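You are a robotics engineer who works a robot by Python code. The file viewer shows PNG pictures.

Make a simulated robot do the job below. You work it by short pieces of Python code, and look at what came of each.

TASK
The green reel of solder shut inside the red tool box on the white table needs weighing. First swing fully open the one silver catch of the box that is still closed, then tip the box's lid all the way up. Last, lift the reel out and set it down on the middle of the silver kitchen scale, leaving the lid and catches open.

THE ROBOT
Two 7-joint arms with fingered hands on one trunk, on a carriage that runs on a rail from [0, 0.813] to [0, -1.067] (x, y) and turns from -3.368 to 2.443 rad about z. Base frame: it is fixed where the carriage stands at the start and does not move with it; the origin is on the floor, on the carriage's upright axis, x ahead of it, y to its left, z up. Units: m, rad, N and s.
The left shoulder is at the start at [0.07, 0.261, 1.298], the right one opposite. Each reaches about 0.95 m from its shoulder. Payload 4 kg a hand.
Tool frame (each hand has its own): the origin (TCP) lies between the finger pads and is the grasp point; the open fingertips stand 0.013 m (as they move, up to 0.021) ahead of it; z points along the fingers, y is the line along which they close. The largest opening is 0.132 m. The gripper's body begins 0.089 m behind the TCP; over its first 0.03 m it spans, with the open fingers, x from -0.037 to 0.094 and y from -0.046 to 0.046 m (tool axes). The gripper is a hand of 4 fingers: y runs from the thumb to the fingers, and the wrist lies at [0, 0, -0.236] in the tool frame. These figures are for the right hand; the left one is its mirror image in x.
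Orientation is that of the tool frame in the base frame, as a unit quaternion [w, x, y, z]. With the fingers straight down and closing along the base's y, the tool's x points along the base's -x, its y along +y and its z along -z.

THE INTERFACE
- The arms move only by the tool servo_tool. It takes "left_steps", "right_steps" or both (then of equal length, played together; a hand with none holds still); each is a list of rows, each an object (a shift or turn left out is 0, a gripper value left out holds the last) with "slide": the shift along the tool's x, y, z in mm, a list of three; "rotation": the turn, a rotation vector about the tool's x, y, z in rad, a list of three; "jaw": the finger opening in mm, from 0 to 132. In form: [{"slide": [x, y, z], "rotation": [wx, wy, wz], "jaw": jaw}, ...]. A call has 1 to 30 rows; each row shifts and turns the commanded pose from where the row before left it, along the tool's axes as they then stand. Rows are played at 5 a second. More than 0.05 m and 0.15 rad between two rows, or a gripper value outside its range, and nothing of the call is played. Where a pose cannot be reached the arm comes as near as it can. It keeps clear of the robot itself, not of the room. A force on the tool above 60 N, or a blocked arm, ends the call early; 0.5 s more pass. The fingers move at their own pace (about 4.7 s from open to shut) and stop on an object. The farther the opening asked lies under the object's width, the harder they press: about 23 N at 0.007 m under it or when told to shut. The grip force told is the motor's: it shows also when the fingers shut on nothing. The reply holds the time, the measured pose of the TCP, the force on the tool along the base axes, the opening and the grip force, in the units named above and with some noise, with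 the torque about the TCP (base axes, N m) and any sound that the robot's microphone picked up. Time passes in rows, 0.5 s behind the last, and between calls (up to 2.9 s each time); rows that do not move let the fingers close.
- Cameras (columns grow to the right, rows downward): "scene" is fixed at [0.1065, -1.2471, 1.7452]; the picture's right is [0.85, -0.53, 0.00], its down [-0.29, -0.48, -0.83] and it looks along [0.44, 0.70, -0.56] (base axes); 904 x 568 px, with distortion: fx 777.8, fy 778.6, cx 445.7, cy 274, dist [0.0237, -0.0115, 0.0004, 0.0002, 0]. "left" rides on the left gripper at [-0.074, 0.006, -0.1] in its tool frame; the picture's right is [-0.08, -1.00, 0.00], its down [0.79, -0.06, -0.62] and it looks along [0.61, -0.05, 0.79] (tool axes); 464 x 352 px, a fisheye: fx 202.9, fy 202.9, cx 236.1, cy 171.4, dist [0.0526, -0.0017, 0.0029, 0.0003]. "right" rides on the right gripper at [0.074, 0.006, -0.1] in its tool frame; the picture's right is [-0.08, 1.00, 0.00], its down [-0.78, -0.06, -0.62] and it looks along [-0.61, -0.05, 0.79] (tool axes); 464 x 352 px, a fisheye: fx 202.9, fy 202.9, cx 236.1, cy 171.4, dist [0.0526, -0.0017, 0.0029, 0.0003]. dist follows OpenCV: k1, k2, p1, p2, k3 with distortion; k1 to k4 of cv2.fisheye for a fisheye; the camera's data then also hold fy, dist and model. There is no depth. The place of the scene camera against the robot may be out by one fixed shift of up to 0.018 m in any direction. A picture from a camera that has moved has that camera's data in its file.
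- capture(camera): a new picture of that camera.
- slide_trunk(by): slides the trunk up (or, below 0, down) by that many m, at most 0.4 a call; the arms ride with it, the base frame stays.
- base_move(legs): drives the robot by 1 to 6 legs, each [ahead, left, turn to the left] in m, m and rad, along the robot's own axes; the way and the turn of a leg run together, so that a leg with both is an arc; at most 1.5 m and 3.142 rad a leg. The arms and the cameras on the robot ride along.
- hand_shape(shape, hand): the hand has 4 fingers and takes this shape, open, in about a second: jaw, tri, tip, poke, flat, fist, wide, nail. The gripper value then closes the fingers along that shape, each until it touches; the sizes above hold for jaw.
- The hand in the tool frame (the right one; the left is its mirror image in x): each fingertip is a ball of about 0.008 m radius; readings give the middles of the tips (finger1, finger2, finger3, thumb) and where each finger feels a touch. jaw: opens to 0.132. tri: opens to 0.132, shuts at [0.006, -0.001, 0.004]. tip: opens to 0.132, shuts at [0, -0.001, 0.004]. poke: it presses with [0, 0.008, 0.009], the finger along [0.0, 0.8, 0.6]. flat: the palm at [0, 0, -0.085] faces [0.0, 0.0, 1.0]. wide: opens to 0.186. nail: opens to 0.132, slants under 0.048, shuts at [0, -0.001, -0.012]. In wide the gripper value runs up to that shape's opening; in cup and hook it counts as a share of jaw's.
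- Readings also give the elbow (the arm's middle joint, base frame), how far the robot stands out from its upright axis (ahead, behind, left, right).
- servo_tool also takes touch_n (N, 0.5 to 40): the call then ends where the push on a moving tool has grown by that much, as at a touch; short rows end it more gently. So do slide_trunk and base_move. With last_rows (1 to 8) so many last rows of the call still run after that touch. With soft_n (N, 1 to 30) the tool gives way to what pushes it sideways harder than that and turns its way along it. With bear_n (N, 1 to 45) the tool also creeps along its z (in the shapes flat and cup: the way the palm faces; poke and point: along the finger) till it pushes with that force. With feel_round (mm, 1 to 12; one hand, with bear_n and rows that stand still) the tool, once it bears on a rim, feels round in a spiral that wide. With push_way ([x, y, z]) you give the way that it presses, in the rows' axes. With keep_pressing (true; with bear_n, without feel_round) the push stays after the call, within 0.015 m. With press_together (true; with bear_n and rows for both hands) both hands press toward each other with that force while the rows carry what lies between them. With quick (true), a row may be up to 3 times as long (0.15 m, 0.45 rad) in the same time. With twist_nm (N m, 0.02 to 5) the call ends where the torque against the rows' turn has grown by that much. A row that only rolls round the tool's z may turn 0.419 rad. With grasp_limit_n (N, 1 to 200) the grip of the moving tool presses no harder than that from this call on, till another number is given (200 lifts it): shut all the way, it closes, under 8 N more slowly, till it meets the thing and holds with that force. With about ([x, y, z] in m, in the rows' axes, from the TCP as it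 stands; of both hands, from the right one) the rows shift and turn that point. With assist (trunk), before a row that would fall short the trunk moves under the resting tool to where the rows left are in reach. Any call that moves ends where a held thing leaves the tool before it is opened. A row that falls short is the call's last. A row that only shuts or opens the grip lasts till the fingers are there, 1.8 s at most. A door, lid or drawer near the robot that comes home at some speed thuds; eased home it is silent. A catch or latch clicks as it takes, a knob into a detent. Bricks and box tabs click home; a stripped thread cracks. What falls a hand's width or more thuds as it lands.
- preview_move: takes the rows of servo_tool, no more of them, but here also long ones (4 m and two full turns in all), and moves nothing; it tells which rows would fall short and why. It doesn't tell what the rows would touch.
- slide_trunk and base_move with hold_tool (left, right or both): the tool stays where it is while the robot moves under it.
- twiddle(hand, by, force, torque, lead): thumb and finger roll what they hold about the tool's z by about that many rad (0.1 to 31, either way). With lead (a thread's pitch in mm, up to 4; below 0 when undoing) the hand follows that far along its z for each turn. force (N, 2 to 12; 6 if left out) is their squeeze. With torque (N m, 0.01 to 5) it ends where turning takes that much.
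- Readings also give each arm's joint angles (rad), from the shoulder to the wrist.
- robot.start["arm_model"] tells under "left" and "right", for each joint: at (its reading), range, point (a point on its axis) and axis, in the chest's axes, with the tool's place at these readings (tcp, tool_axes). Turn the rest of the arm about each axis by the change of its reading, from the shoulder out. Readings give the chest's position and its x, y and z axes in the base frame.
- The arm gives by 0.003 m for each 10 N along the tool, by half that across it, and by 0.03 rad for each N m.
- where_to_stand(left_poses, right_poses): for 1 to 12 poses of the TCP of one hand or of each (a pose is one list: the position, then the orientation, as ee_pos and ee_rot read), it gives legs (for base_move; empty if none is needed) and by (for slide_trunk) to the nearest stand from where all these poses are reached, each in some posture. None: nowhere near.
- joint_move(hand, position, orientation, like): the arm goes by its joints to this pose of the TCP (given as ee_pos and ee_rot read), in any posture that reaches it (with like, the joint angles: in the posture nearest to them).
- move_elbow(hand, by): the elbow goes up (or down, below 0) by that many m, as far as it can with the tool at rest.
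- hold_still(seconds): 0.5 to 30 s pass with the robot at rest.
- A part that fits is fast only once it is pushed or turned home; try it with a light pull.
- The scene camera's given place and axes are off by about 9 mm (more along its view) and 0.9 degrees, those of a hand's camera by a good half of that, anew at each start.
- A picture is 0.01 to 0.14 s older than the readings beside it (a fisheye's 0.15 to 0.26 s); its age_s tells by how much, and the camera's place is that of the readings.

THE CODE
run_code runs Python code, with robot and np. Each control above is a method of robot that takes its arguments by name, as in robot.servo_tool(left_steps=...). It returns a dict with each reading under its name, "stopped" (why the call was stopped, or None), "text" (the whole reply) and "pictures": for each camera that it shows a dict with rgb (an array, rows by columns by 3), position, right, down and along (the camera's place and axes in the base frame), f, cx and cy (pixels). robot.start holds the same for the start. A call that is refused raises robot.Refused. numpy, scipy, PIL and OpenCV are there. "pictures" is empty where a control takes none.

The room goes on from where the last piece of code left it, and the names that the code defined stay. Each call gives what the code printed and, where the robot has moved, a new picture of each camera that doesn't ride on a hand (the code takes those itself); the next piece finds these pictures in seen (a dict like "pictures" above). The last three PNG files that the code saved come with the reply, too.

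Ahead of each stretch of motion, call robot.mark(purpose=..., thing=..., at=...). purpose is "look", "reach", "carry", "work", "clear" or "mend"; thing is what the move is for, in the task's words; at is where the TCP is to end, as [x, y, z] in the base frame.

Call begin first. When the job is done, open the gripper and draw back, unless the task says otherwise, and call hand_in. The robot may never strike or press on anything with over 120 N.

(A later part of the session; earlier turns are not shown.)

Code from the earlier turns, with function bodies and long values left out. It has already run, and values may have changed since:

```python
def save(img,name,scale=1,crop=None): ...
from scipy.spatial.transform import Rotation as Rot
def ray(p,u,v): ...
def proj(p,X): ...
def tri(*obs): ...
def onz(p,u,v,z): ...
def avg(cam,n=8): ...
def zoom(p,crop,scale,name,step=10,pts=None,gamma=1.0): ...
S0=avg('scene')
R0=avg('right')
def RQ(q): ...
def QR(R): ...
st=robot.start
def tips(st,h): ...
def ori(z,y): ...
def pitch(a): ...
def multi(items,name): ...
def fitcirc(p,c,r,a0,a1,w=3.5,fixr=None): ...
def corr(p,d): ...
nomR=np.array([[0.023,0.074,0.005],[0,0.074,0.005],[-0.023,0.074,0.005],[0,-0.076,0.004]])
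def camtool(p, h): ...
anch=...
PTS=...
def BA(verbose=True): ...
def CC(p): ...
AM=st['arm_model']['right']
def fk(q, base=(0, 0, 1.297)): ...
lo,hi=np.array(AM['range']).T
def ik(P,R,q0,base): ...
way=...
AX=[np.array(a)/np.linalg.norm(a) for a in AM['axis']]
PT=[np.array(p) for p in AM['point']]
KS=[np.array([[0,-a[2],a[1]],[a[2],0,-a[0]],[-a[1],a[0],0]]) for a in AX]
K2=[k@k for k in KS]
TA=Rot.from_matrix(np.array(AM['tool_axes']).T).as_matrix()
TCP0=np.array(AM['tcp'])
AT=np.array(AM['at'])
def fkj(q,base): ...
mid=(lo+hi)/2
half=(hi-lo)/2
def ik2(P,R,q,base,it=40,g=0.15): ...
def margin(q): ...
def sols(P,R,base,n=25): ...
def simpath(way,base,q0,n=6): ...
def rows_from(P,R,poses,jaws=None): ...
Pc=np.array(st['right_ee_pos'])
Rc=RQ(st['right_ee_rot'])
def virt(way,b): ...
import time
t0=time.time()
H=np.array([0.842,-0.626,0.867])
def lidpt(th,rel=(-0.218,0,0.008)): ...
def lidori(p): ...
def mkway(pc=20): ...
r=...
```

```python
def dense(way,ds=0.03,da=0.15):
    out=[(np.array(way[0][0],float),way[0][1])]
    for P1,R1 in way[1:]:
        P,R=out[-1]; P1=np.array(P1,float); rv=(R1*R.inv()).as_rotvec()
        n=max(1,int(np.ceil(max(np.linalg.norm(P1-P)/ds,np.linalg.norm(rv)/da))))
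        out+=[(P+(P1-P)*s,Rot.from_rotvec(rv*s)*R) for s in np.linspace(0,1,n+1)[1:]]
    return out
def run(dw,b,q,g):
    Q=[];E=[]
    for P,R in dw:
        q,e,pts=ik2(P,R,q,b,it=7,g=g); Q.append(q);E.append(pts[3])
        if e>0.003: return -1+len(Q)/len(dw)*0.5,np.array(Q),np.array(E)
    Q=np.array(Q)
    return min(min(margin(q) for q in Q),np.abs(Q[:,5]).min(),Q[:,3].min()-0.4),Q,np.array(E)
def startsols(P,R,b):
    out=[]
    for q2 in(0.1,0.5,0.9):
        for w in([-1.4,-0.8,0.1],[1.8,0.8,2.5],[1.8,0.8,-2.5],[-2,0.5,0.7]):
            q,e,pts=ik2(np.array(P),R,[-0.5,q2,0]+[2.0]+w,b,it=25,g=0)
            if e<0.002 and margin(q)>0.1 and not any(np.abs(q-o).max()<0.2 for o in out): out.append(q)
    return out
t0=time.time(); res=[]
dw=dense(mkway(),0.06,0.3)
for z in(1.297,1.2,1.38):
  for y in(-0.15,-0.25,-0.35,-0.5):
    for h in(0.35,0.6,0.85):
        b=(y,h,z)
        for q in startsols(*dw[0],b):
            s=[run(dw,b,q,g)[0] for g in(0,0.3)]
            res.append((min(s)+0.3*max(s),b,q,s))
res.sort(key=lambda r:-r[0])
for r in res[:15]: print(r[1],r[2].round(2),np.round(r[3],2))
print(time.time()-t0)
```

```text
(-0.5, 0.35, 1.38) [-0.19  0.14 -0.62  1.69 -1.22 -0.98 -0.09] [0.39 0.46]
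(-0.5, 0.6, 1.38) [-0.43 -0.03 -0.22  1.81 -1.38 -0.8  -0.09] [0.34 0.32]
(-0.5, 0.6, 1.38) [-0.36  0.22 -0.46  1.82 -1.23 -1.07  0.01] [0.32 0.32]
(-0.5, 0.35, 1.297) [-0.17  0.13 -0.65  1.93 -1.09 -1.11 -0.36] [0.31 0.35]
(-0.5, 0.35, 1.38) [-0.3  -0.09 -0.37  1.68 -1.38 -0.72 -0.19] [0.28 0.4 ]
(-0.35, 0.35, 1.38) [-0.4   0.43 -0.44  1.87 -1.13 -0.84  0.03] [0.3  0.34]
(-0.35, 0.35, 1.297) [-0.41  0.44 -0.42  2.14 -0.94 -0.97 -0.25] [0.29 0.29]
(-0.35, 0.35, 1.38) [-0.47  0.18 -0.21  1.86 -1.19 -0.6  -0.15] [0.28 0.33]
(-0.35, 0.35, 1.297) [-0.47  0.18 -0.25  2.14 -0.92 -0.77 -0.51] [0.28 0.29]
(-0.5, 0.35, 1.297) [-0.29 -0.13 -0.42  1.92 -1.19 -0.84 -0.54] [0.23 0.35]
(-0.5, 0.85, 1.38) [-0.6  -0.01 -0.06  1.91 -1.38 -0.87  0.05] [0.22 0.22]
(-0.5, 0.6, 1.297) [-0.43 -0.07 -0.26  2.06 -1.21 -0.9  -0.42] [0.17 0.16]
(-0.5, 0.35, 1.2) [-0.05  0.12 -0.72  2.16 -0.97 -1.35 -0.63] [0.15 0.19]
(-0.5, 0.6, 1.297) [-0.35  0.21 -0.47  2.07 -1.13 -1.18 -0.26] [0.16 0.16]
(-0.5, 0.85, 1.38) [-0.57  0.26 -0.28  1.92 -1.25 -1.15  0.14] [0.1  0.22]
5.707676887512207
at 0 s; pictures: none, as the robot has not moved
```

```python
print('pole camera',tri((CC(S0),878,8),(CC(R0),195,317)))
np.set_printoptions(linewidth=200,suppress=True)
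for b in[(-0.45,0.4,1.297),(-0.42,0.45,1.297)]:
    w=mkway()+[([0.85,-0.626,1.14],lidori(72)),([0.72,-0.626,1.05],lidori(80)),([0.73,-0.626,0.95],ori(pitch(85),[0,1,0])),([0.74,-0.626,0.78],ori(pitch(90),[0,1,0])),([0.74,-0.52,0.78],ori(pitch(90),[0,1,0])),([0.74,-0.73,0.78],ori(pitch(90),[0,1,0]))]
    dw=dense(w,0.06,0.3)
    q,e,_=ik2(*dw[0],[-0.25,0.25,-0.6,2,-1.05,-1.1,-0.3],b,g=0)
    s,Q,E=run(dw,b,q,0.1); print(b,s)
    for (P,R),q,e in list(zip(dw,Q,E))[::2]: print(P.round(2),q.round(2),e.round(2))
```

```text
pole camera (array([ 1.1367, -0.6641,  1.3269]), [0.1312, 0.1312])
(-0.45, 0.4, 1.297) 0.2149842132311126
[ 0.55 -0.5   0.92] [-0.27  0.28 -0.58  2.05 -1.04 -1.11 -0.31] [ 0.14 -0.77  0.94]
[ 0.61 -0.5   0.89] [-0.15  0.3  -0.53  1.88 -0.97 -1.03 -0.24] [ 0.18 -0.76  0.94]
[ 0.61 -0.49  0.87] [-0.08  0.38 -0.66  1.81 -0.96 -1.11 -0.64] [ 0.21 -0.78  0.94]
[ 0.61 -0.48  0.86] [ 0.    0.43 -0.79  1.75 -0.94 -1.18 -1.05] [ 0.24 -0.78  0.95]
[ 0.61 -0.47  0.84] [ 0.08  0.46 -0.91  1.69 -0.92 -1.23 -1.47] [ 0.26 -0.78  0.95]
[ 0.58 -0.52  0.86] [-0.05  0.59 -0.89  1.83 -1.01 -1.25 -1.41] [ 0.24 -0.83  0.97]
[ 0.58 -0.63  0.88] [-0.21  0.84 -0.79  1.88 -1.13 -1.21 -1.15] [ 0.24 -0.92  1.03]
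[ 0.64 -0.63  0.92] [-0.12  0.89 -0.72  1.98 -0.86 -1.16 -1.34] [ 0.27 -0.92  1.05]
[ 0.68 -0.63  1.  ] [ 0.07  1.   -0.63  2.23 -0.28 -1.3  -1.7 ] [ 0.32 -0.93  1.08]
[ 0.75 -0.63  1.06] [ 0.49  1.   -0.6   2.14  0.37 -1.48 -1.98] [ 0.4  -0.9   1.12]
[ 0.85 -0.63  1.08] [ 0.96  0.84 -0.73  1.59  0.78 -1.6  -2.3 ] [ 0.48 -0.81  1.16]
[ 0.88 -0.63  1.11] [ 1.21  0.73 -0.83  1.25  0.93 -1.7  -2.45] [ 0.52 -0.77  1.21]
[ 0.81 -0.63  1.11] [ 1.14  0.88 -0.84  1.6   1.07 -1.79 -2.25] [ 0.49 -0.82  1.21]
[ 0.72 -0.63  1.05] [ 0.99  1.04 -0.88  1.9   1.19 -1.74 -2.04] [ 0.46 -0.88  1.2 ]
[ 0.72 -0.63  1.02] [ 0.97  1.02 -0.93  1.85  1.17 -1.7  -1.53] [ 0.46 -0.87  1.19]
[ 0.73 -0.63  0.98] [ 0.94  1.   -0.96  1.79  1.15 -1.65 -1.04] [ 0.46 -0.86  1.18]
[ 0.73 -0.63  0.95] [ 0.9   0.97 -0.97  1.72  1.15 -1.6  -0.55] [ 0.46 -0.86  1.17]
[ 0.74 -0.63  0.84] [ 0.83  0.86 -1.07  1.47  1.1  -1.41 -0.65] [ 0.46 -0.83  1.13]
[ 0.74 -0.57  0.78] [ 0.85  0.68 -1.13  1.25  1.07 -1.35 -0.67] [ 0.47 -0.77  1.1 ]
[ 0.74 -0.57  0.78] [ 0.86  0.68 -1.15  1.25  1.08 -1.34 -0.67] [ 0.47 -0.77  1.11]
[ 0.74 -0.68  0.78] [ 0.8   0.87 -1.12  1.29  1.15 -1.28 -0.79] [ 0.45 -0.83  1.12]
(-0.42, 0.45, 1.297) 0.2185784224646139
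[ 0.55 -0.5   0.92] [-0.36  0.36 -0.49  2.11 -1.03 -1.1  -0.24] [ 0.14 -0.77  0.96]
[ 0.61 -0.5   0.89] [-0.25  0.38 -0.45  1.94 -0.95 -1.02 -0.19] [ 0.18 -0.76  0.95]
[ 0.61 -0.49  0.87] [-0.17  0.47 -0.59  1.88 -0.95 -1.11 -0.58] [ 0.21 -0.78  0.96]
[ 0.61 -0.48  0.86] [-0.09  0.53 -0.72  1.82 -0.94 -1.18 -1.  ] [ 0.24 -0.78  0.96]
[ 0.61 -0.47  0.84] [-0.01  0.56 -0.85  1.76 -0.92 -1.23 -1.43] [ 0.27 -0.78  0.97]
[ 0.58 -0.52  0.86] [-0.15  0.68 -0.82  1.88 -1.01 -1.25 -1.34] [ 0.25 -0.83  0.99]
[ 0.58 -0.63  0.88] [-0.34  0.94 -0.71  1.9  -1.14 -1.24 -1.04] [ 0.25 -0.91  1.07]
[ 0.64 -0.63  0.92] [-0.27  1.02 -0.64  2.01 -0.87 -1.16 -1.2 ] [ 0.28 -0.92  1.09]
[ 0.68 -0.63  1.  ] [-0.14  1.21 -0.52  2.27 -0.28 -1.23 -1.48] [ 0.33 -0.93  1.15]
[ 0.75 -0.63  1.06] [ 0.33  1.23 -0.53  2.19  0.44 -1.34 -1.86] [ 0.39 -0.91  1.17]
[ 0.85 -0.63  1.08] [ 0.89  0.99 -0.68  1.66  0.85 -1.55 -2.29] [ 0.47 -0.81  1.18]
[ 0.88 -0.63  1.11] [ 1.16  0.88 -0.8   1.33  0.98 -1.69 -2.46] [ 0.51 -0.76  1.22]
[ 0.81 -0.63  1.11] [ 1.08  1.04 -0.8   1.66  1.13 -1.76 -2.26] [ 0.49 -0.82  1.22]
[ 0.72 -0.63  1.05] [ 0.92  1.2  -0.84  1.95  1.25 -1.67 -2.07] [ 0.45 -0.87  1.22]
[ 0.72 -0.63  1.02] [ 0.89  1.18 -0.89  1.9   1.22 -1.63 -1.56] [ 0.45 -0.87  1.21]
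[ 0.73 -0.63  0.98] [ 0.86  1.15 -0.91  1.84  1.2  -1.59 -1.06] [ 0.45 -0.86  1.2 ]
[ 0.73 -0.63  0.95] [ 0.82  1.12 -0.92  1.77  1.19 -1.54 -0.57] [ 0.45 -0.85  1.19]
[ 0.74 -0.63  0.84] [ 0.75  0.99 -1.02  1.53  1.14 -1.37 -0.67] [ 0.46 -0.82  1.14]
[ 0.74 -0.57  0.78] [ 0.78  0.81 -1.09  1.33  1.09 -1.33 -0.67] [ 0.47 -0.76  1.11]
[ 0.74 -0.57  0.78] [ 0.78  0.82 -1.1   1.33  1.1  -1.32 -0.67] [ 0.47 -0.76  1.11]
[ 0.74 -0.68  0.78] [ 0.72  0.99 -1.07  1.34  1.19 -1.24 -0.82] [ 0.45 -0.82  1.13]
at 0 s; pictures: none, as the robot has not moved
```

```python
LOG=[]
def show(r):
    global last
    last=r; LOG.append(r)
    for k,v in r.items():
        if k in('pictures','text','chest axes','stands out','trunk travel left (down, up)') or k.startswith('left'): continue
        print(k,':',v)
robot.mark(purpose='reach',thing='the closed silver catch of the red tool box',at=[0.53,-0.507,0.92])
r=robot.base_move(legs=[[0,-0.45,0],[0,0,0.4]]); show(r)
if not r['stopped']:
    P=np.array([0.53,-0.507,0.92]); R=ori(pitch(15),[0,1,0])
    q,e,_=ik2(P,R,[-0.3,0.28,-0.55,2.05,-1.05,-1.1,-0.3],(-0.45,0.4,1.297),g=0); print(q,e)
    r=robot.joint_move(hand='right',position=P.tolist(),orientation=QR(R),like=q.tolist()); show(r)
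    R1=avg('right'); R1['cam']='right'; R1['st']=r
    save(R1['rgb'],'r.png',2)
```

```text
stopped : None
t : 4.5
right_ee_pos : [0.4666, -0.7461, 1.2842]
right_ee_rot : [-0.001, -0.198, 0.98, 0.001]
right_ft_force : [-0.6, 0.2, 0.7]
right_moment : [0.0, -0.02, 0.06]
right_width : 0.132
right_gripper_force : 0.1
right_shape : jaw
right_fingertips : [[0.0229, 0.0734, 0.0049], [0.0003, 0.0743, 0.0052], [-0.0232, 0.0743, 0.0052], [-0.0002, -0.0757, 0.0036]]
right_joint angles : [0.447, 1.817, 0.051, 2.004, -1.133, 1.918, 2.03]
right_elbow : [0.2974, -1.0028, 1.3923]
robot x, y, heading : [-0.0021, -0.4474, 0.404]
chest position : [-0.0005, -0.4524, 1.2977]
[-0.33210353  0.27810416 -0.5725512   2.01557603 -1.2170378  -1.05453287 -0.17304846] 4.893420120389573e-16
stopped : None
t : 8.4
right_ee_pos : [0.5301, -0.5075, 0.9209]
right_ee_rot : [0.607, -0.004, 0.794, 0.002]
right_ft_force : [0.3, -1.0, 0.2]
right_moment : [-0.04, 0.02, -0.01]
right_width : 0.1321
right_gripper_force : 0.1
right_shape : jaw
right_fingertips : [[0.0229, 0.0734, 0.0049], [0.0003, 0.0743, 0.0052], [-0.0232, 0.0743, 0.0052], [-0.0002, -0.0757, 0.0036]]
right_joint angles : [-0.344, 0.251, -0.55, 2.012, -1.225, -1.023, -0.19]
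right_elbow : [0.1052, -0.7745, 0.9458]
robot x, y, heading : [-0.0021, -0.4475, 0.404]
chest position : [0.0001, -0.4519, 1.2977]
at 8 s; pictures: scene, r.png
```

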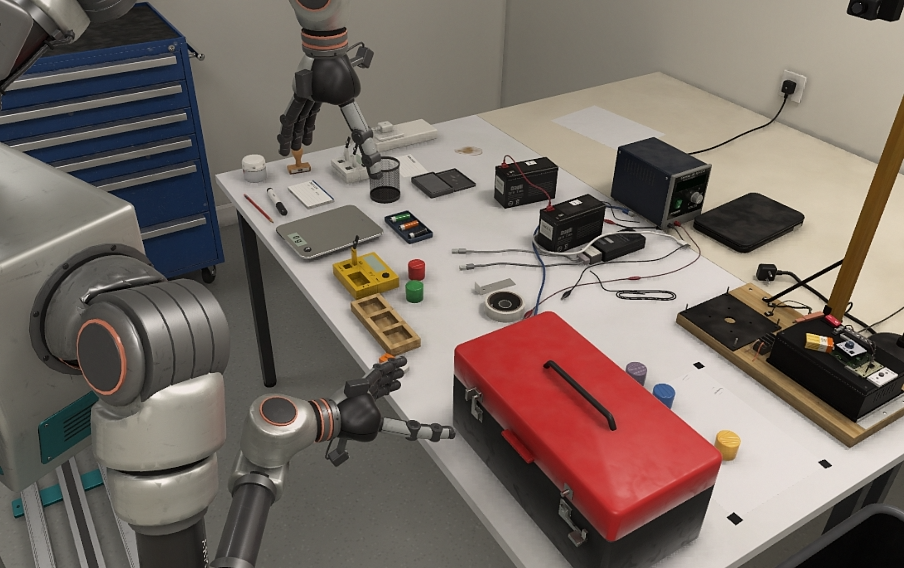

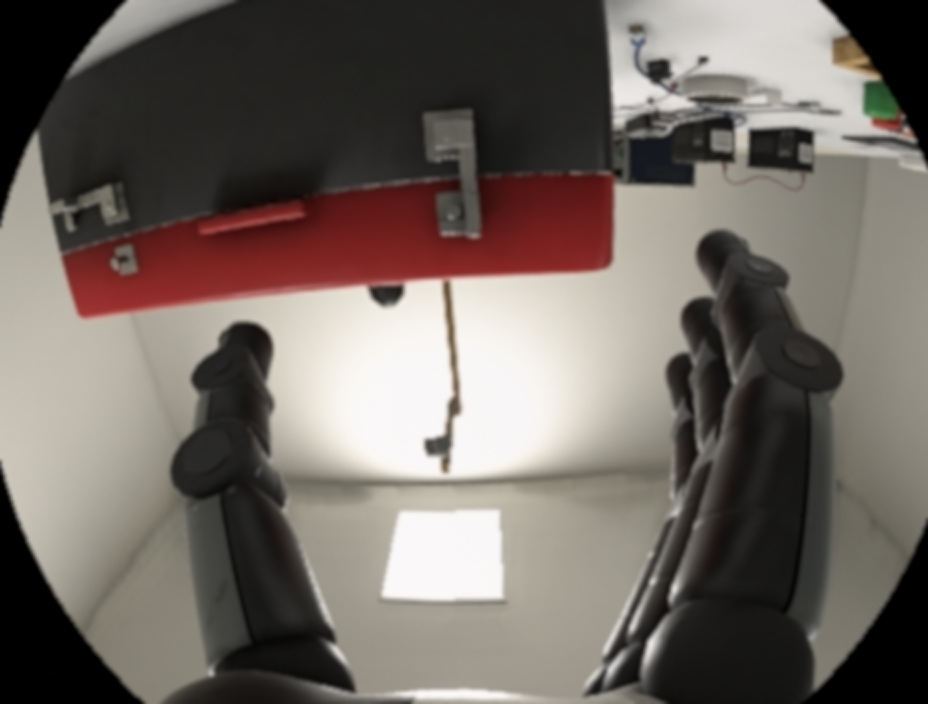

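```python
S1=avg('scene'); S1['cam']='scene'
zoom(R1,(195,45,265,130),12,'a.png',gamma=0.7,step=5)
zoom(R1,(15,75,165,165),8,'b.png',gamma=0.7)
zoom(S1,(340,340,550,480),6,'c.png',gamma=0.8)
print(proj(CC(S1),tips(last,'right')))
print(tri((CC(R0),195,317),(CC(R1),193,146)), tri((CC(S0),878,8),(CC(R1),217,222)))
```

```text
[[396.58214158 383.99822364]
 [399.38729915 372.09645846]
 [402.47031695 359.89980524]
 [448.91015133 430.74222213]]
(array([ 1.404 , -0.7533,  1.1388]), [0.0001, 0.0001]) (array([ 1.1838, -0.6416,  1.4498]), [0.001, 0.001])
at 8 s; pictures: a.png, b.png, c.png
```

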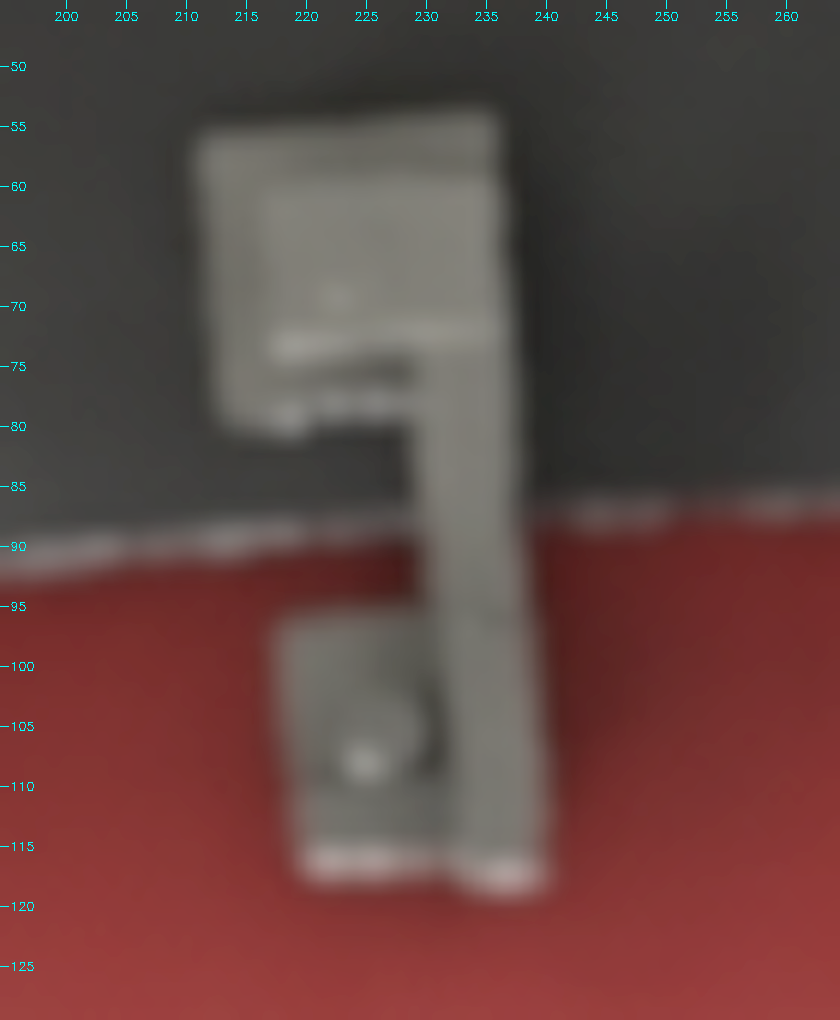

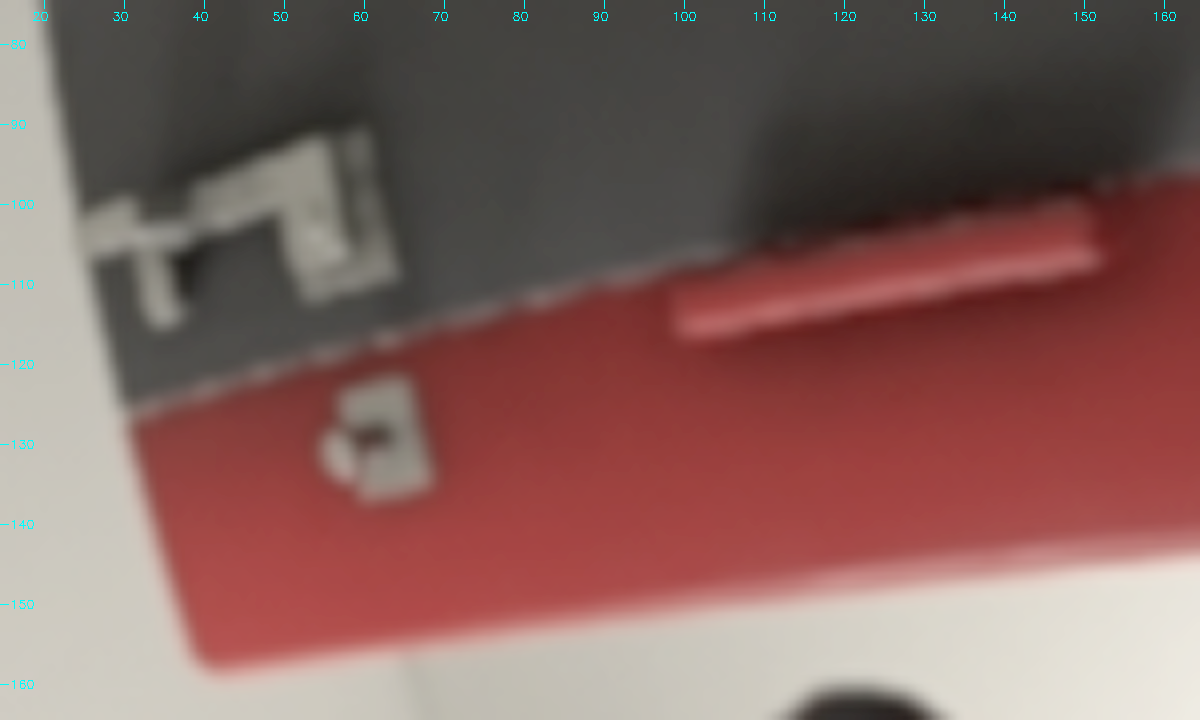

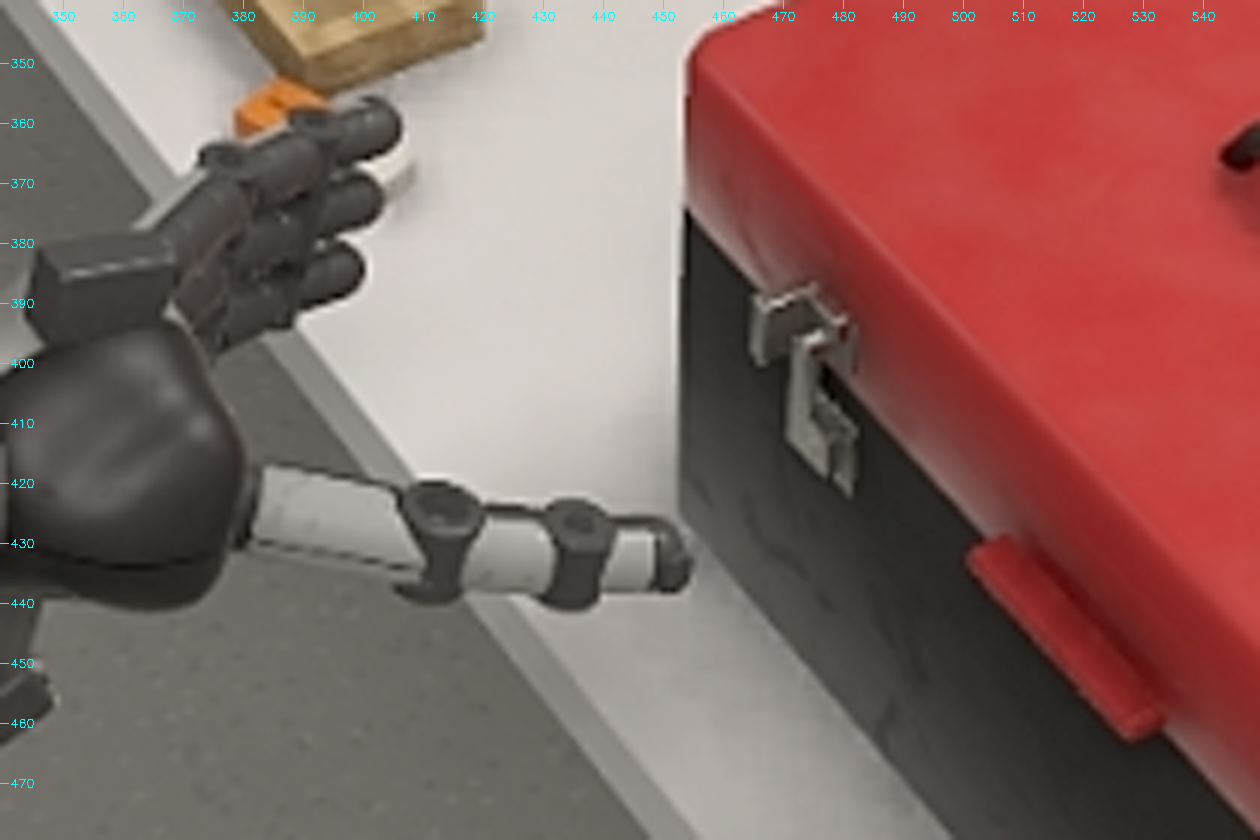

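```python
t1=np.array(last['right_ee_pos'])+RQ(last['right_ee_rot']).apply(nomR)
anch+=[(S0,t1[0],395.7,384,.8),(S0,t1[1],398.8,372.3,.8),(S0,t1[2],401.8,360.3,.8),(S0,t1[3],448.7,431.5,1)]
PTS.update({
'plate_b':[(S0,481,422),(R1,210.7,55.3)],
'plate_t':[(S0,482,411),(R1,212.5,80.3)],
'hub_b-':[(S0,477.3,419.2),(R1,216.5,60)],
'hub_b+':[(S0,470.2,412),(R1,236.3,59)],
'pinhead':[(S0,473.3,396.8),(R1,226,106)],
'tab_t+':[(S0,464.8,388.8),(R1,240,119)],
'tab_t-':[(S0,467,391),(R1,232.5,119)],
'tab_b-':[(S0,466.3,400.8),(R1,231,96.5)],
'hooktip':[(S0,479,392.8),(R1,219.5,117.7)],
'pinhead2':[(S0,561.7,493.7),(R1,56.8,131.5)],
'plate2_t+':[(S0,564.3,481.7),(R1,69,135.8)],
'plate2_b-':[(S0,571.3,500.3),(R1,56.3,122.5)],
'lip_t+':[(S0,501.2,432),(R1,152,107.5)],
'lip_t-':[(S0,528.3,460.5),(R1,99.5,116.5)],
'lamp':[(R0,195,317),(R1,193,146)],
'polecam':[(S0,878,8),(R1,217,222)],
})
PTS['seam'].append((R1,306,86.5)); PTS['seam2'].append((R1,30,126))
D,W=BA()
def onx(p,u,v,x):
    o,d=ray(p,u,v); return (o+d*(x-o[0])/d[0]).round(4)
for n,u,v,x in[('plate c',223.8,67,0.636),('rivet',223.3,67,0.627),('lip b+',150.5,100.3,0.638),('lip b-',98.3,111,0.622),('lidtop',125,147.5,0.642),('seam',125,102,0.639)]: print(n,onx(CC(R1),u,v,x))
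for n,u,v,z in [('seam back near',714.5,485,0.866),('seam front near',611,541.5,0.866),('bottom back near',697.5,538,0.748)]: print(n,onz(CC(S0),u,v,z))
```

```text
scene [ 0.0002  0.0055 -0.0149 -0.0059  0.0057 -0.0145]
right [ 0.0007 -0.0032  0.0071 -0.0056  0.0004 -0.0045]
left [-0.001  -0.002  -0.0065 -0.0082  0.0127 -0.0011]
anch [[0.5, 0.2], [-0.1, 0.4], [0.2, 0.0], [0.0, -0.3], [-0.0, -0.6], [-0.3, 0.3], [-0.1, -0.0], [0.2, 0.2], [0.0, 0.1], [-0.2, -0.1], [-0.2, -0.4], [0.0, -0.5], [0.0, -0.0], [-0.1, -0.3], [0.3, 0.8], [0.2, 0.7], [0.3, 0.7], [0.2, 0.7]]
button [0.6342 0.2008 0.7711] [[-0.2, 0.2], [0.1, -0.2], [0.1, 0.3]]
disp [0.632  0.2559 0.7699] [[-0.0, -0.2], [-0.0, -0.1], [-0.3, -0.2]]
eraser [ 0.6198 -0.2321  0.7625] [[0.3, 0.0], [0.3, 0.0], [0.8, -0.5]]
boxb [ 0.6389 -0.4344  0.7529] [[0.3, -0.2], [-0.2, 0.2], [-0.2, -0.5]]
seam [ 0.6361 -0.4322  0.8749] [[-1.3, -1.9], [-0.1, -0.1], [-0.2, 0.1], [-0.8, -0.5]]
tab [ 0.6229 -0.5051  0.9001] [[0.4, -0.3], [-0.0, 0.2], [0.1, -1.0]]
tcorner [ 0.581  -0.8799  0.7549] [[0.4, -0.1], [0.2, -0.3]]
tray [ 0.6305 -0.2159  0.7709] [[0.6, 0.2], [0.1, 0.6], [1.3, 0.1]]
seam2 [ 0.6393 -0.8205  0.8728] [[-0.2, -0.3], [-1.1, 1.1], [-0.4, -0.6]]
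pin2 [ 0.6307 -0.7385  0.8921] [[0.2, -0.2], [-0.1, -0.8]]
tab2 [ 0.6203 -0.7795  0.846 ] [[-0.2, 0.2], [0.1, 1.0]]
piv2 [ 0.6308 -0.7379  0.8495] [[-0.1, 0.1], [0.0, 0.3]]
h1 [ 0.7386 -0.5481  0.9287] [[0.0, -0.0], [-0.0, -0.1]]
h2 [ 0.7382 -0.7064  0.9295] [[-0.1, 0.1], [0.1, 0.3]]
lip1 [ 0.6241 -0.5925  0.88  ] [[-0.1, 0.2], [0.3, 0.5], [0.0, 0.1]]
lip2 [ 0.6235 -0.6609  0.8801] [[-0.1, 0.3], [0.8, 0.4], [0.5, 0.2]]
m1 [ 1.1348 -0.5431  0.7522] [[-0.0, 0.1], [0.0, 0.2]]
m2 [ 1.1297 -0.8298  0.752 ] [[-0.0, 0.0], [0.0, 0.1]]
tape [ 0.9101 -0.2048  0.771 ] [[0.0, -0.0], [-0.0, -0.0]]
green [ 0.7656 -0.0706  0.7706] [[-0.2, 0.3], [0.2, 0.7]]
pencap [0.6575 0.4185 0.7666] [[-0.0, -0.0], [-0.2, 0.2], [-0.6, 0.1]]
plate_b [ 0.6328 -0.5267  0.8399] [[0.1, 0.6], [0.3, 0.2]]
plate_t [ 0.6331 -0.5271  0.8653] [[0.1, 0.3], [0.2, 0.1]]
hub_b- [ 0.6287 -0.5213  0.8455] [[-0.1, -0.2], [-0.1, -0.1]]
hub_b+ [ 0.6273 -0.5021  0.8463] [[-0.1, -0.3], [-0.2, -0.1]]
pinhead [ 0.6232 -0.5151  0.8917] [[0.0, 0.0], [0.0, 0.0]]
tab_t+ [ 0.6143 -0.5025  0.904 ] [[-0.3, -0.5], [-0.3, -0.2]]
tab_t- [ 0.6145 -0.5093  0.9037] [[-0.0, -0.1], [-0.0, -0.0]]
tab_b- [ 0.6141 -0.5091  0.8824] [[0.0, 0.0], [0.0, 0.0]]
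hooktip [ 0.6284 -0.5229  0.9036] [[0.1, 0.2], [0.1, 0.1]]
pinhead2 [ 0.6231 -0.7382  0.8911] [[-0.0, 0.1], [0.1, 0.1]]
plate2_t+ [ 0.6339 -0.7291  0.9009] [[0.0, -0.3], [-0.3, -0.1]]
plate2_b- [ 0.6341 -0.7473  0.8799] [[-0.1, 0.2], [0.2, 0.1]]
lip_t+ [ 0.6235 -0.5921  0.8844] [[-0.1, -1.4], [-0.6, -0.4]]
lip_t- [ 0.624  -0.6608  0.8843] [[0.0, -0.3], [-0.2, -0.1]]
lamp [ 1.4072 -0.7562  1.1429] [[-0.1, -0.0], [0.1, -0.0]]
polecam [ 1.1796 -0.6417  1.452 ] [[0.0, 0.0], [0.1, 0.1]]
plate c [ 0.636  -0.5151  0.8524]
rivet [ 0.627  -0.515   0.8533]
lip b+ [ 0.638  -0.5985  0.8775]
lip b- [ 0.622 -0.659  0.878]
lidtop [ 0.642  -0.6463  0.9289]
seam [ 0.639  -0.6317  0.8743]
seam back near [ 0.839  -0.8231  0.866 ]
seam front near [ 0.6451 -0.8196  0.866 ]
bottom back near [ 0.8364 -0.8235  0.748 ]
at 8 s; pictures: none, as the robot has not moved
```

```python
cmdP=np.array([0.53,-0.507,0.92]); cmdR=ori(pitch(15),[0,1,0])
def ease(n):
    s=np.linspace(0,1,n+1)[1:]; return 0.5*(3*s**2-2*s**3)+0.5*s
def line(P1,R1,n,P=None,R=None):
    P=cmdP if P is None else np.array(P); R=cmdR if R is None else R
    rv=(R1*R.inv()).as_rotvec()
    return [(P+(np.array(P1)-P)*s,Rot.from_rotvec(rv*s)*R) for s in ease(n)]
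def go(poses,jaw=None,**kw):
    global cmdP,cmdR
    jaws=None if jaw is None else (list(jaw) if np.ndim(jaw) else [jaw]*len(poses))
    r=robot.servo_tool(right_steps=rows_from(cmdP,cmdR,poses,jaws),**kw); show(r)
    if r['stopped']: cmdP,cmdR=np.array(r['right_ee_pos']),RQ(r['right_ee_rot'])
    else: cmdP,cmdR=np.array(poses[-1][0]),poses[-1][1]
    print('cmd',cmdP.round(4),'meas-cmd',(np.array(r['right_ee_pos'])-cmdP).round(4),(RQ(r['right_ee_rot'])*cmdR.inv()).as_rotvec().round(3))
    return r
def prev(poses): print(robot.preview_move(right_steps=rows_from(cmdP,cmdR,poses))['text'])
def snap():
    a=avg('right',5); a['cam']='right'; a['st']=last; s=avg('scene',5); s['cam']='scene'; return a,s
PIV=np.array([0.614,-0.515,0.8527]); Rcat=ori(pitch(10),[0,1,0])
def catchpose(deg,x=0.614,off=0.0132,rz=0.046):
    Rr=Rot.from_rotvec([-np.radians(deg),0,0]); R=Rr*Rcat
    return (np.array([x,PIV[1],PIV[2]])+Rr.apply([0,off,rz])-R.apply([0,0,0.0045]),R)
pre=catchpose(0,0.598,0.010)
H=np.array([0.84,-0.626,0.873])
prev([pre,catchpose(0)]+[catchpose(a) for a in(30,60,95)]+[catchpose(95,0.59),([0.59,-0.626,0.88],lidori(10))]+[(lidpt(th),lidori(p)) for th,p in[(0,10),(12,14),(25,20),(37,27),(50,35),(62,43),(75,52),(90,62),(105,72)]])
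robot.mark(purpose='reach',thing='the tab of the closed silver catch',at=catchpose(0,off=0.010)[0].round(4).tolist())
r=go(line(*pre,18),jaw=18)
R2,S2=snap()
zoom(R2,(150,70,330,230),6,'a.png',gamma=0.7,pts=None)
zoom(S2,(390,350,520,460),8,'b.png',gamma=0.8)
print(tips(last,'right').round(4)); print(proj(CC(R2),tips(last,'right'))); print(proj(CC(S2),tips(last,'right')))
```

```text
every row is in reach
right fingertips at the last pose, as now bent (base frame): [[0.835, -0.649, 1.054], [0.835, -0.626, 1.054], [0.835, -0.603, 1.054], [0.977, -0.626, 1.101]]
stopped : None
t : 12.5
right_ee_pos : [0.5937, -0.5052, 0.8992]
right_ee_rot : [0.643, -0.001, 0.766, -0.001]
right_ft_force : [-0.5, 0.5, -0.1]
right_moment : [0.01, -0.01, -0.02]
right_width : 0.0174
right_gripper_force : 0.0
right_shape : jaw
right_fingertips : [[0.0226, 0.0156, 0.0055], [0.0, 0.0165, 0.0053], [-0.0228, 0.0171, 0.0049], [-0.0002, -0.0194, 0.0025]]
right_joint angles : [-0.213, 0.283, -0.506, 1.803, -1.283, -0.942, -0.016]
right_elbow : [0.1552, -0.7671, 0.9384]
right joints allow a turn about the tool's z of : [3.142, -3.316]
robot x, y, heading : [-0.0021, -0.4475, 0.404]
chest position : [-0.0005, -0.4511, 1.2967]
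cmd [ 0.5936 -0.505   0.8995] meas-cmd [ 0.0001 -0.0002 -0.0003] [-0.003 -0.     0.   ]
[[ 0.5952 -0.4897  0.8759]
 [ 0.5989 -0.4887  0.8982]
 [ 0.6025 -0.488   0.9208]
 [ 0.5962 -0.5246  0.899 ]]
[[260.29263195 125.40808874]
 [262.20805984 159.74160868]
 [263.02197213 187.94682071]
 [202.44107804 166.38278603]]
[[449.71643207 400.7256031 ]
 [451.63509493 389.23394755]
 [453.60212274 377.58899824]
 [462.35228305 403.12536782]]
at 12 s; pictures: scene, a.png, b.png
```

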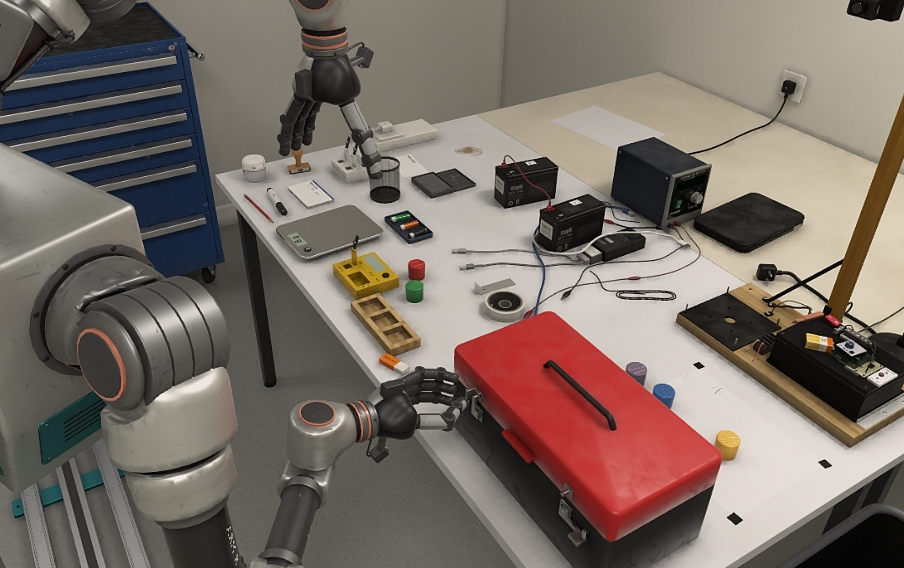

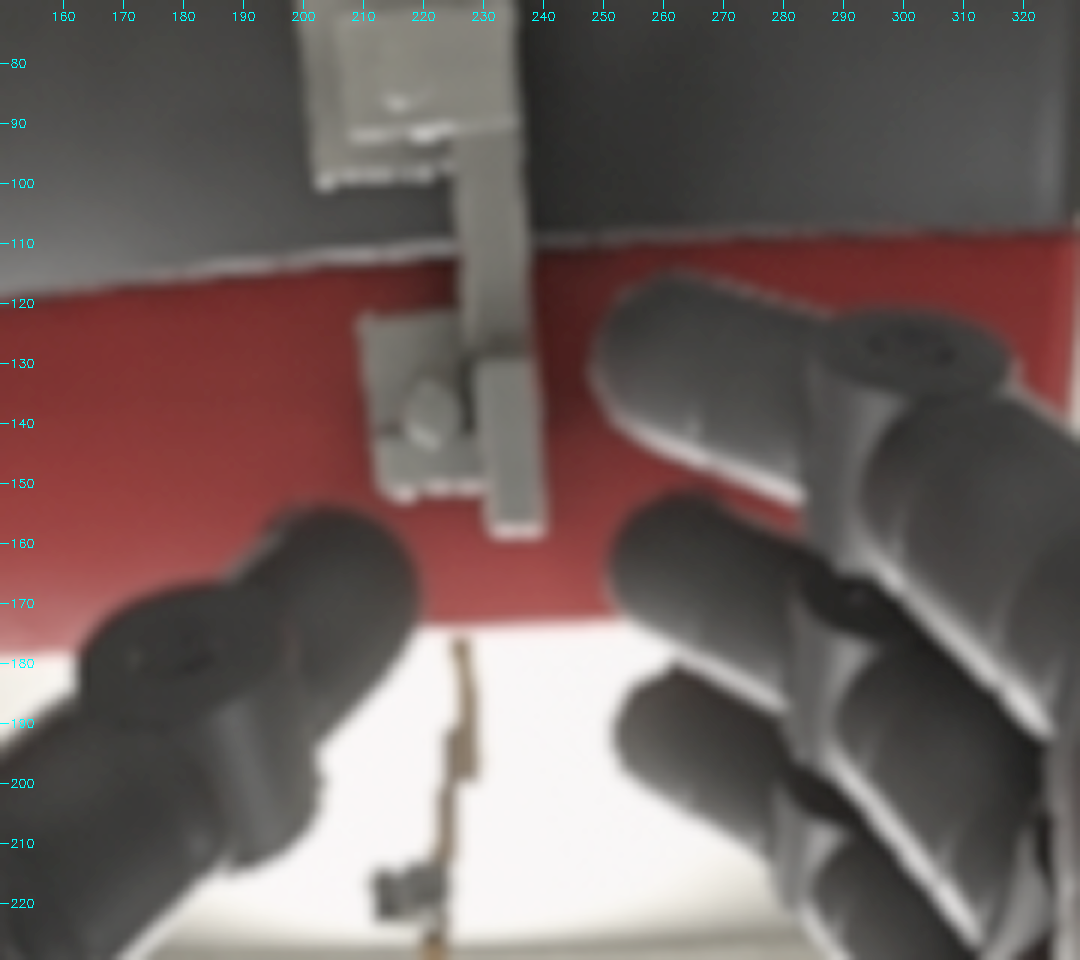

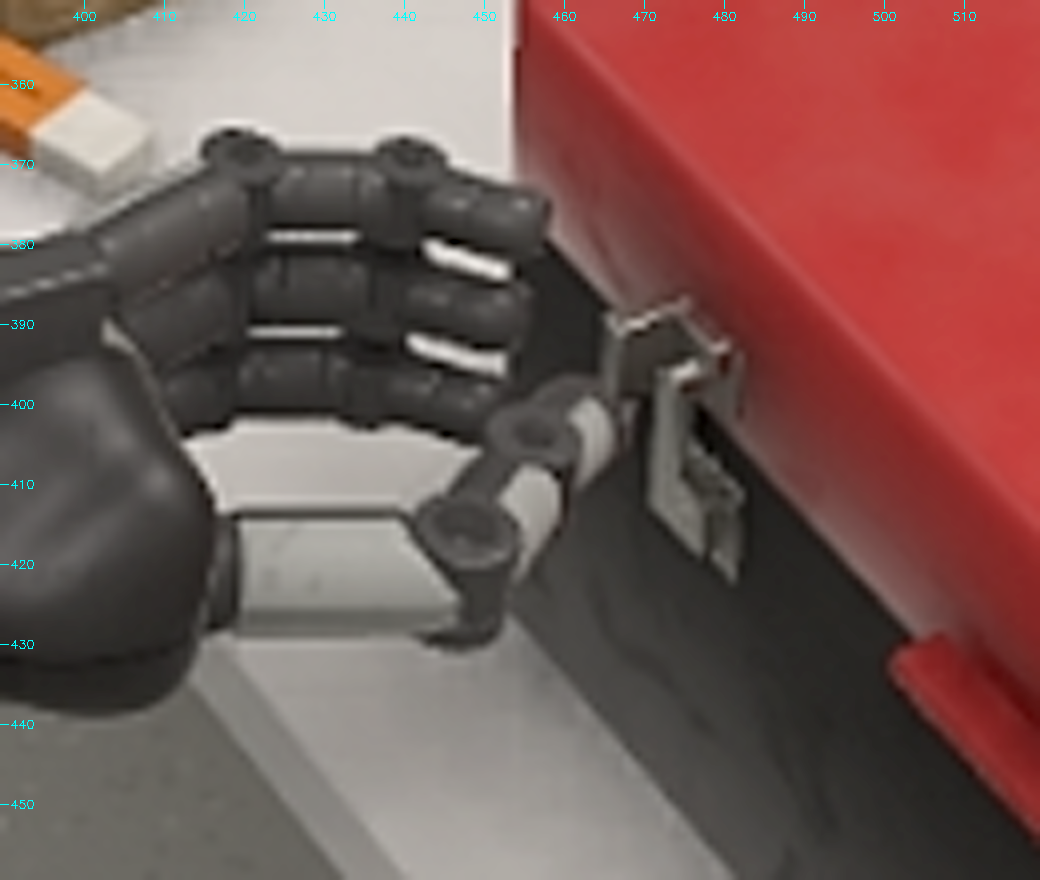

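```python
for n,u,v in[('tab_t+',240.3,159),('tab_t-',230.5,159.3),('tab_b-',228.7,129.8),('pinhead',221.5,138.7),('plate_t',202,101.5),('hooktip',213,153)]:
    print(n,(proj(CC(R2),W[n])[0]-[u,v]).round(1)); PTS[n].append((R2,u,v))
PTS['polecam'].append((R2,216.5,218))
c=[fitcirc(R2,(262.5,129.5),14.5,-200,-90),fitcirc(R2,(263.5,164.3),12.5,-200,-90),fitcirc(R2,(262.8,191.8),11,-220,-110),fitcirc(R2,(204.5,168.7),14.5,-100,10)]
print(c)
t2=tips(last,'right')
anch+=[(R2,t2[i],*c[i][0],1.5) for i in range(4)]
D,W=BA(False); print(D)
print([(proj(CC(R2),t2[i])[0]-c[i][0]).round(1) for i in range(4)])
for n in['tab_t+','tab_t-','tab_b-','pinhead','plate_t','plate_b','hooktip','lip_t+','lip_t-']: print(n,W[n].round(4),[(proj(CC(p),W[n])[0]-[u,v]).round(1).tolist() for p,u,v in PTS[n]])
```

```text
tab_t+ [-0.4 -0.1]
tab_t- [-0.7 -0.3]
tab_b- [-1.4 -0.7]
pinhead [-0.8 -0. ]
plate_t [-0.6 -1. ]
hooktip [-0.4 -0.9]
[(array([261.4, 130.5]), np.float64(13.9), 1.02), (array([263.6, 163.7]), np.float64(12.4), 0.69), (array([262.1, 191.9]), np.float64(10.4), 0.12), (array([204.3, 169.2]), np.float64(15.3), 1.14)]
{'scene': array([ 0.00009376,  0.00641568, -0.01491185, -0.00522642,  0.00585753, -0.01395563]), 'right': array([ 0.00031408, -0.0036826 ,  0.00684185, -0.00617617,  0.00149977, -0.00290314]), 'left': array([-0.0008547 , -0.00195037, -0.00649475, -0.00765375,  0.01173921, -0.00141811])}
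[array([-0.7, -4.3]), array([-1. , -3.3]), array([ 1.2, -3.4]), array([-1.4, -2.1])]
tab_t+ [ 0.6143 -0.5024  0.9036] [[-0.2, -0.4], [-0.1, -0.1], [-0.1, -0.0]]
tab_t- [ 0.6144 -0.5092  0.9034] [[-0.0, -0.0], [0.2, 0.1], [-0.2, -0.1]]
tab_b- [ 0.614  -0.5087  0.8823] [[-0.1, -0.1], [0.6, 0.3], [-0.4, -0.2]]
pinhead [ 0.6232 -0.5148  0.8913] [[0.0, 0.0], [0.3, -0.0], [-0.2, 0.0]]
plate_t [ 0.6328 -0.5269  0.8653] [[-0.1, 0.2], [0.3, 0.6], [-0.2, -0.3]]
plate_b [ 0.6327 -0.5266  0.8395] [[0.1, 0.7], [0.3, 0.3]]
hooktip [ 0.6281 -0.5228  0.9035] [[-0.0, 0.2], [0.2, 0.4], [-0.1, -0.3]]
lip_t+ [ 0.6234 -0.592   0.8839] [[-0.1, -1.3], [-0.6, -0.4]]
lip_t- [ 0.624  -0.6605  0.8838] [[0.0, -0.3], [-0.2, -0.1]]
at 12 s; pictures: none, as the robot has not moved
```

```python
X=0.6155
r=go(line(*catchpose(0,X,0.011),4),jaw=12,touch_n=4)
if not r['stopped']:
    robot.mark(purpose='work',thing='the closed silver catch: swing it fully open',at=catchpose(90,X)[0].round(4).tolist())
    r=go([catchpose(a,X) for a in(2,6,12,19,26,33,40,47,54,60)],touch_n=14)
R3,S3=snap()
zoom(R3,(130,40,340,230),5,'a.png',gamma=0.7)
zoom(S3,(390,340,520,450),8,'b.png',gamma=0.8)
```

```text
stopped : None
t : 13.8
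right_ee_pos : [0.6114, -0.5043, 0.8985]
right_ee_rot : [0.643, 0.0, 0.766, -0.001]
right_ft_force : [0.3, 1.1, 0.2]
right_moment : [-0.01, -0.04, 0.01]
right_width : 0.0108
right_gripper_force : 0.0
right_shape : jaw
right_fingertips : [[0.0235, 0.0142, 0.0055], [-0.0005, 0.0138, 0.004], [-0.0219, 0.0138, 0.0047], [0.0, -0.0154, 0.0039]]
right_joint angles : [-0.175, 0.283, -0.494, 1.773, -1.257, -0.925, -0.024]
right_elbow : [0.1691, -0.7636, 0.9365]
right joints allow a turn about the tool's z of : [3.142, -3.316]
robot x, y, heading : [-0.0021, -0.4475, 0.404]
chest position : [-0.0005, -0.4512, 1.2967]
cmd [ 0.6111 -0.504   0.8995] meas-cmd [ 0.0003 -0.0003 -0.001 ] [-0.002 -0.    -0.001]
stopped : None
t : 16.5
right_ee_pos : [0.6108, -0.4671, 0.8645]
right_ee_rot : [0.558, -0.319, 0.663, -0.384]
right_ft_force : [-0.3, -1.5, 0.8]
right_moment : [-0.05, 0.02, 0.0]
right_width : 0.01
right_gripper_force : 0.1
right_shape : jaw
right_fingertips : [[0.0235, 0.0142, 0.0055], [-0.0005, 0.0138, 0.004], [-0.0219, 0.0138, 0.0047], [0.0, -0.0154, 0.0039]]
right_touch : [None, None, None, [-0.0001, -0.0065, 0.005]]
right_joint angles : [-0.023, 0.202, -0.648, 1.475, -1.428, -1.171, -0.831]
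right_elbow : [0.2017, -0.7096, 0.9267]
right joints allow a turn about the tool's z of : [3.84, -2.269]
robot x, y, heading : [-0.0021, -0.4475, 0.404]
chest position : [-0.0004, -0.4511, 1.297]
cmd [ 0.6111 -0.4679  0.8647] meas-cmd [-0.0003  0.0008 -0.0002] [ 0.002 -0.005 -0.003]
at 16 s; pictures: scene, a.png, b.png
```

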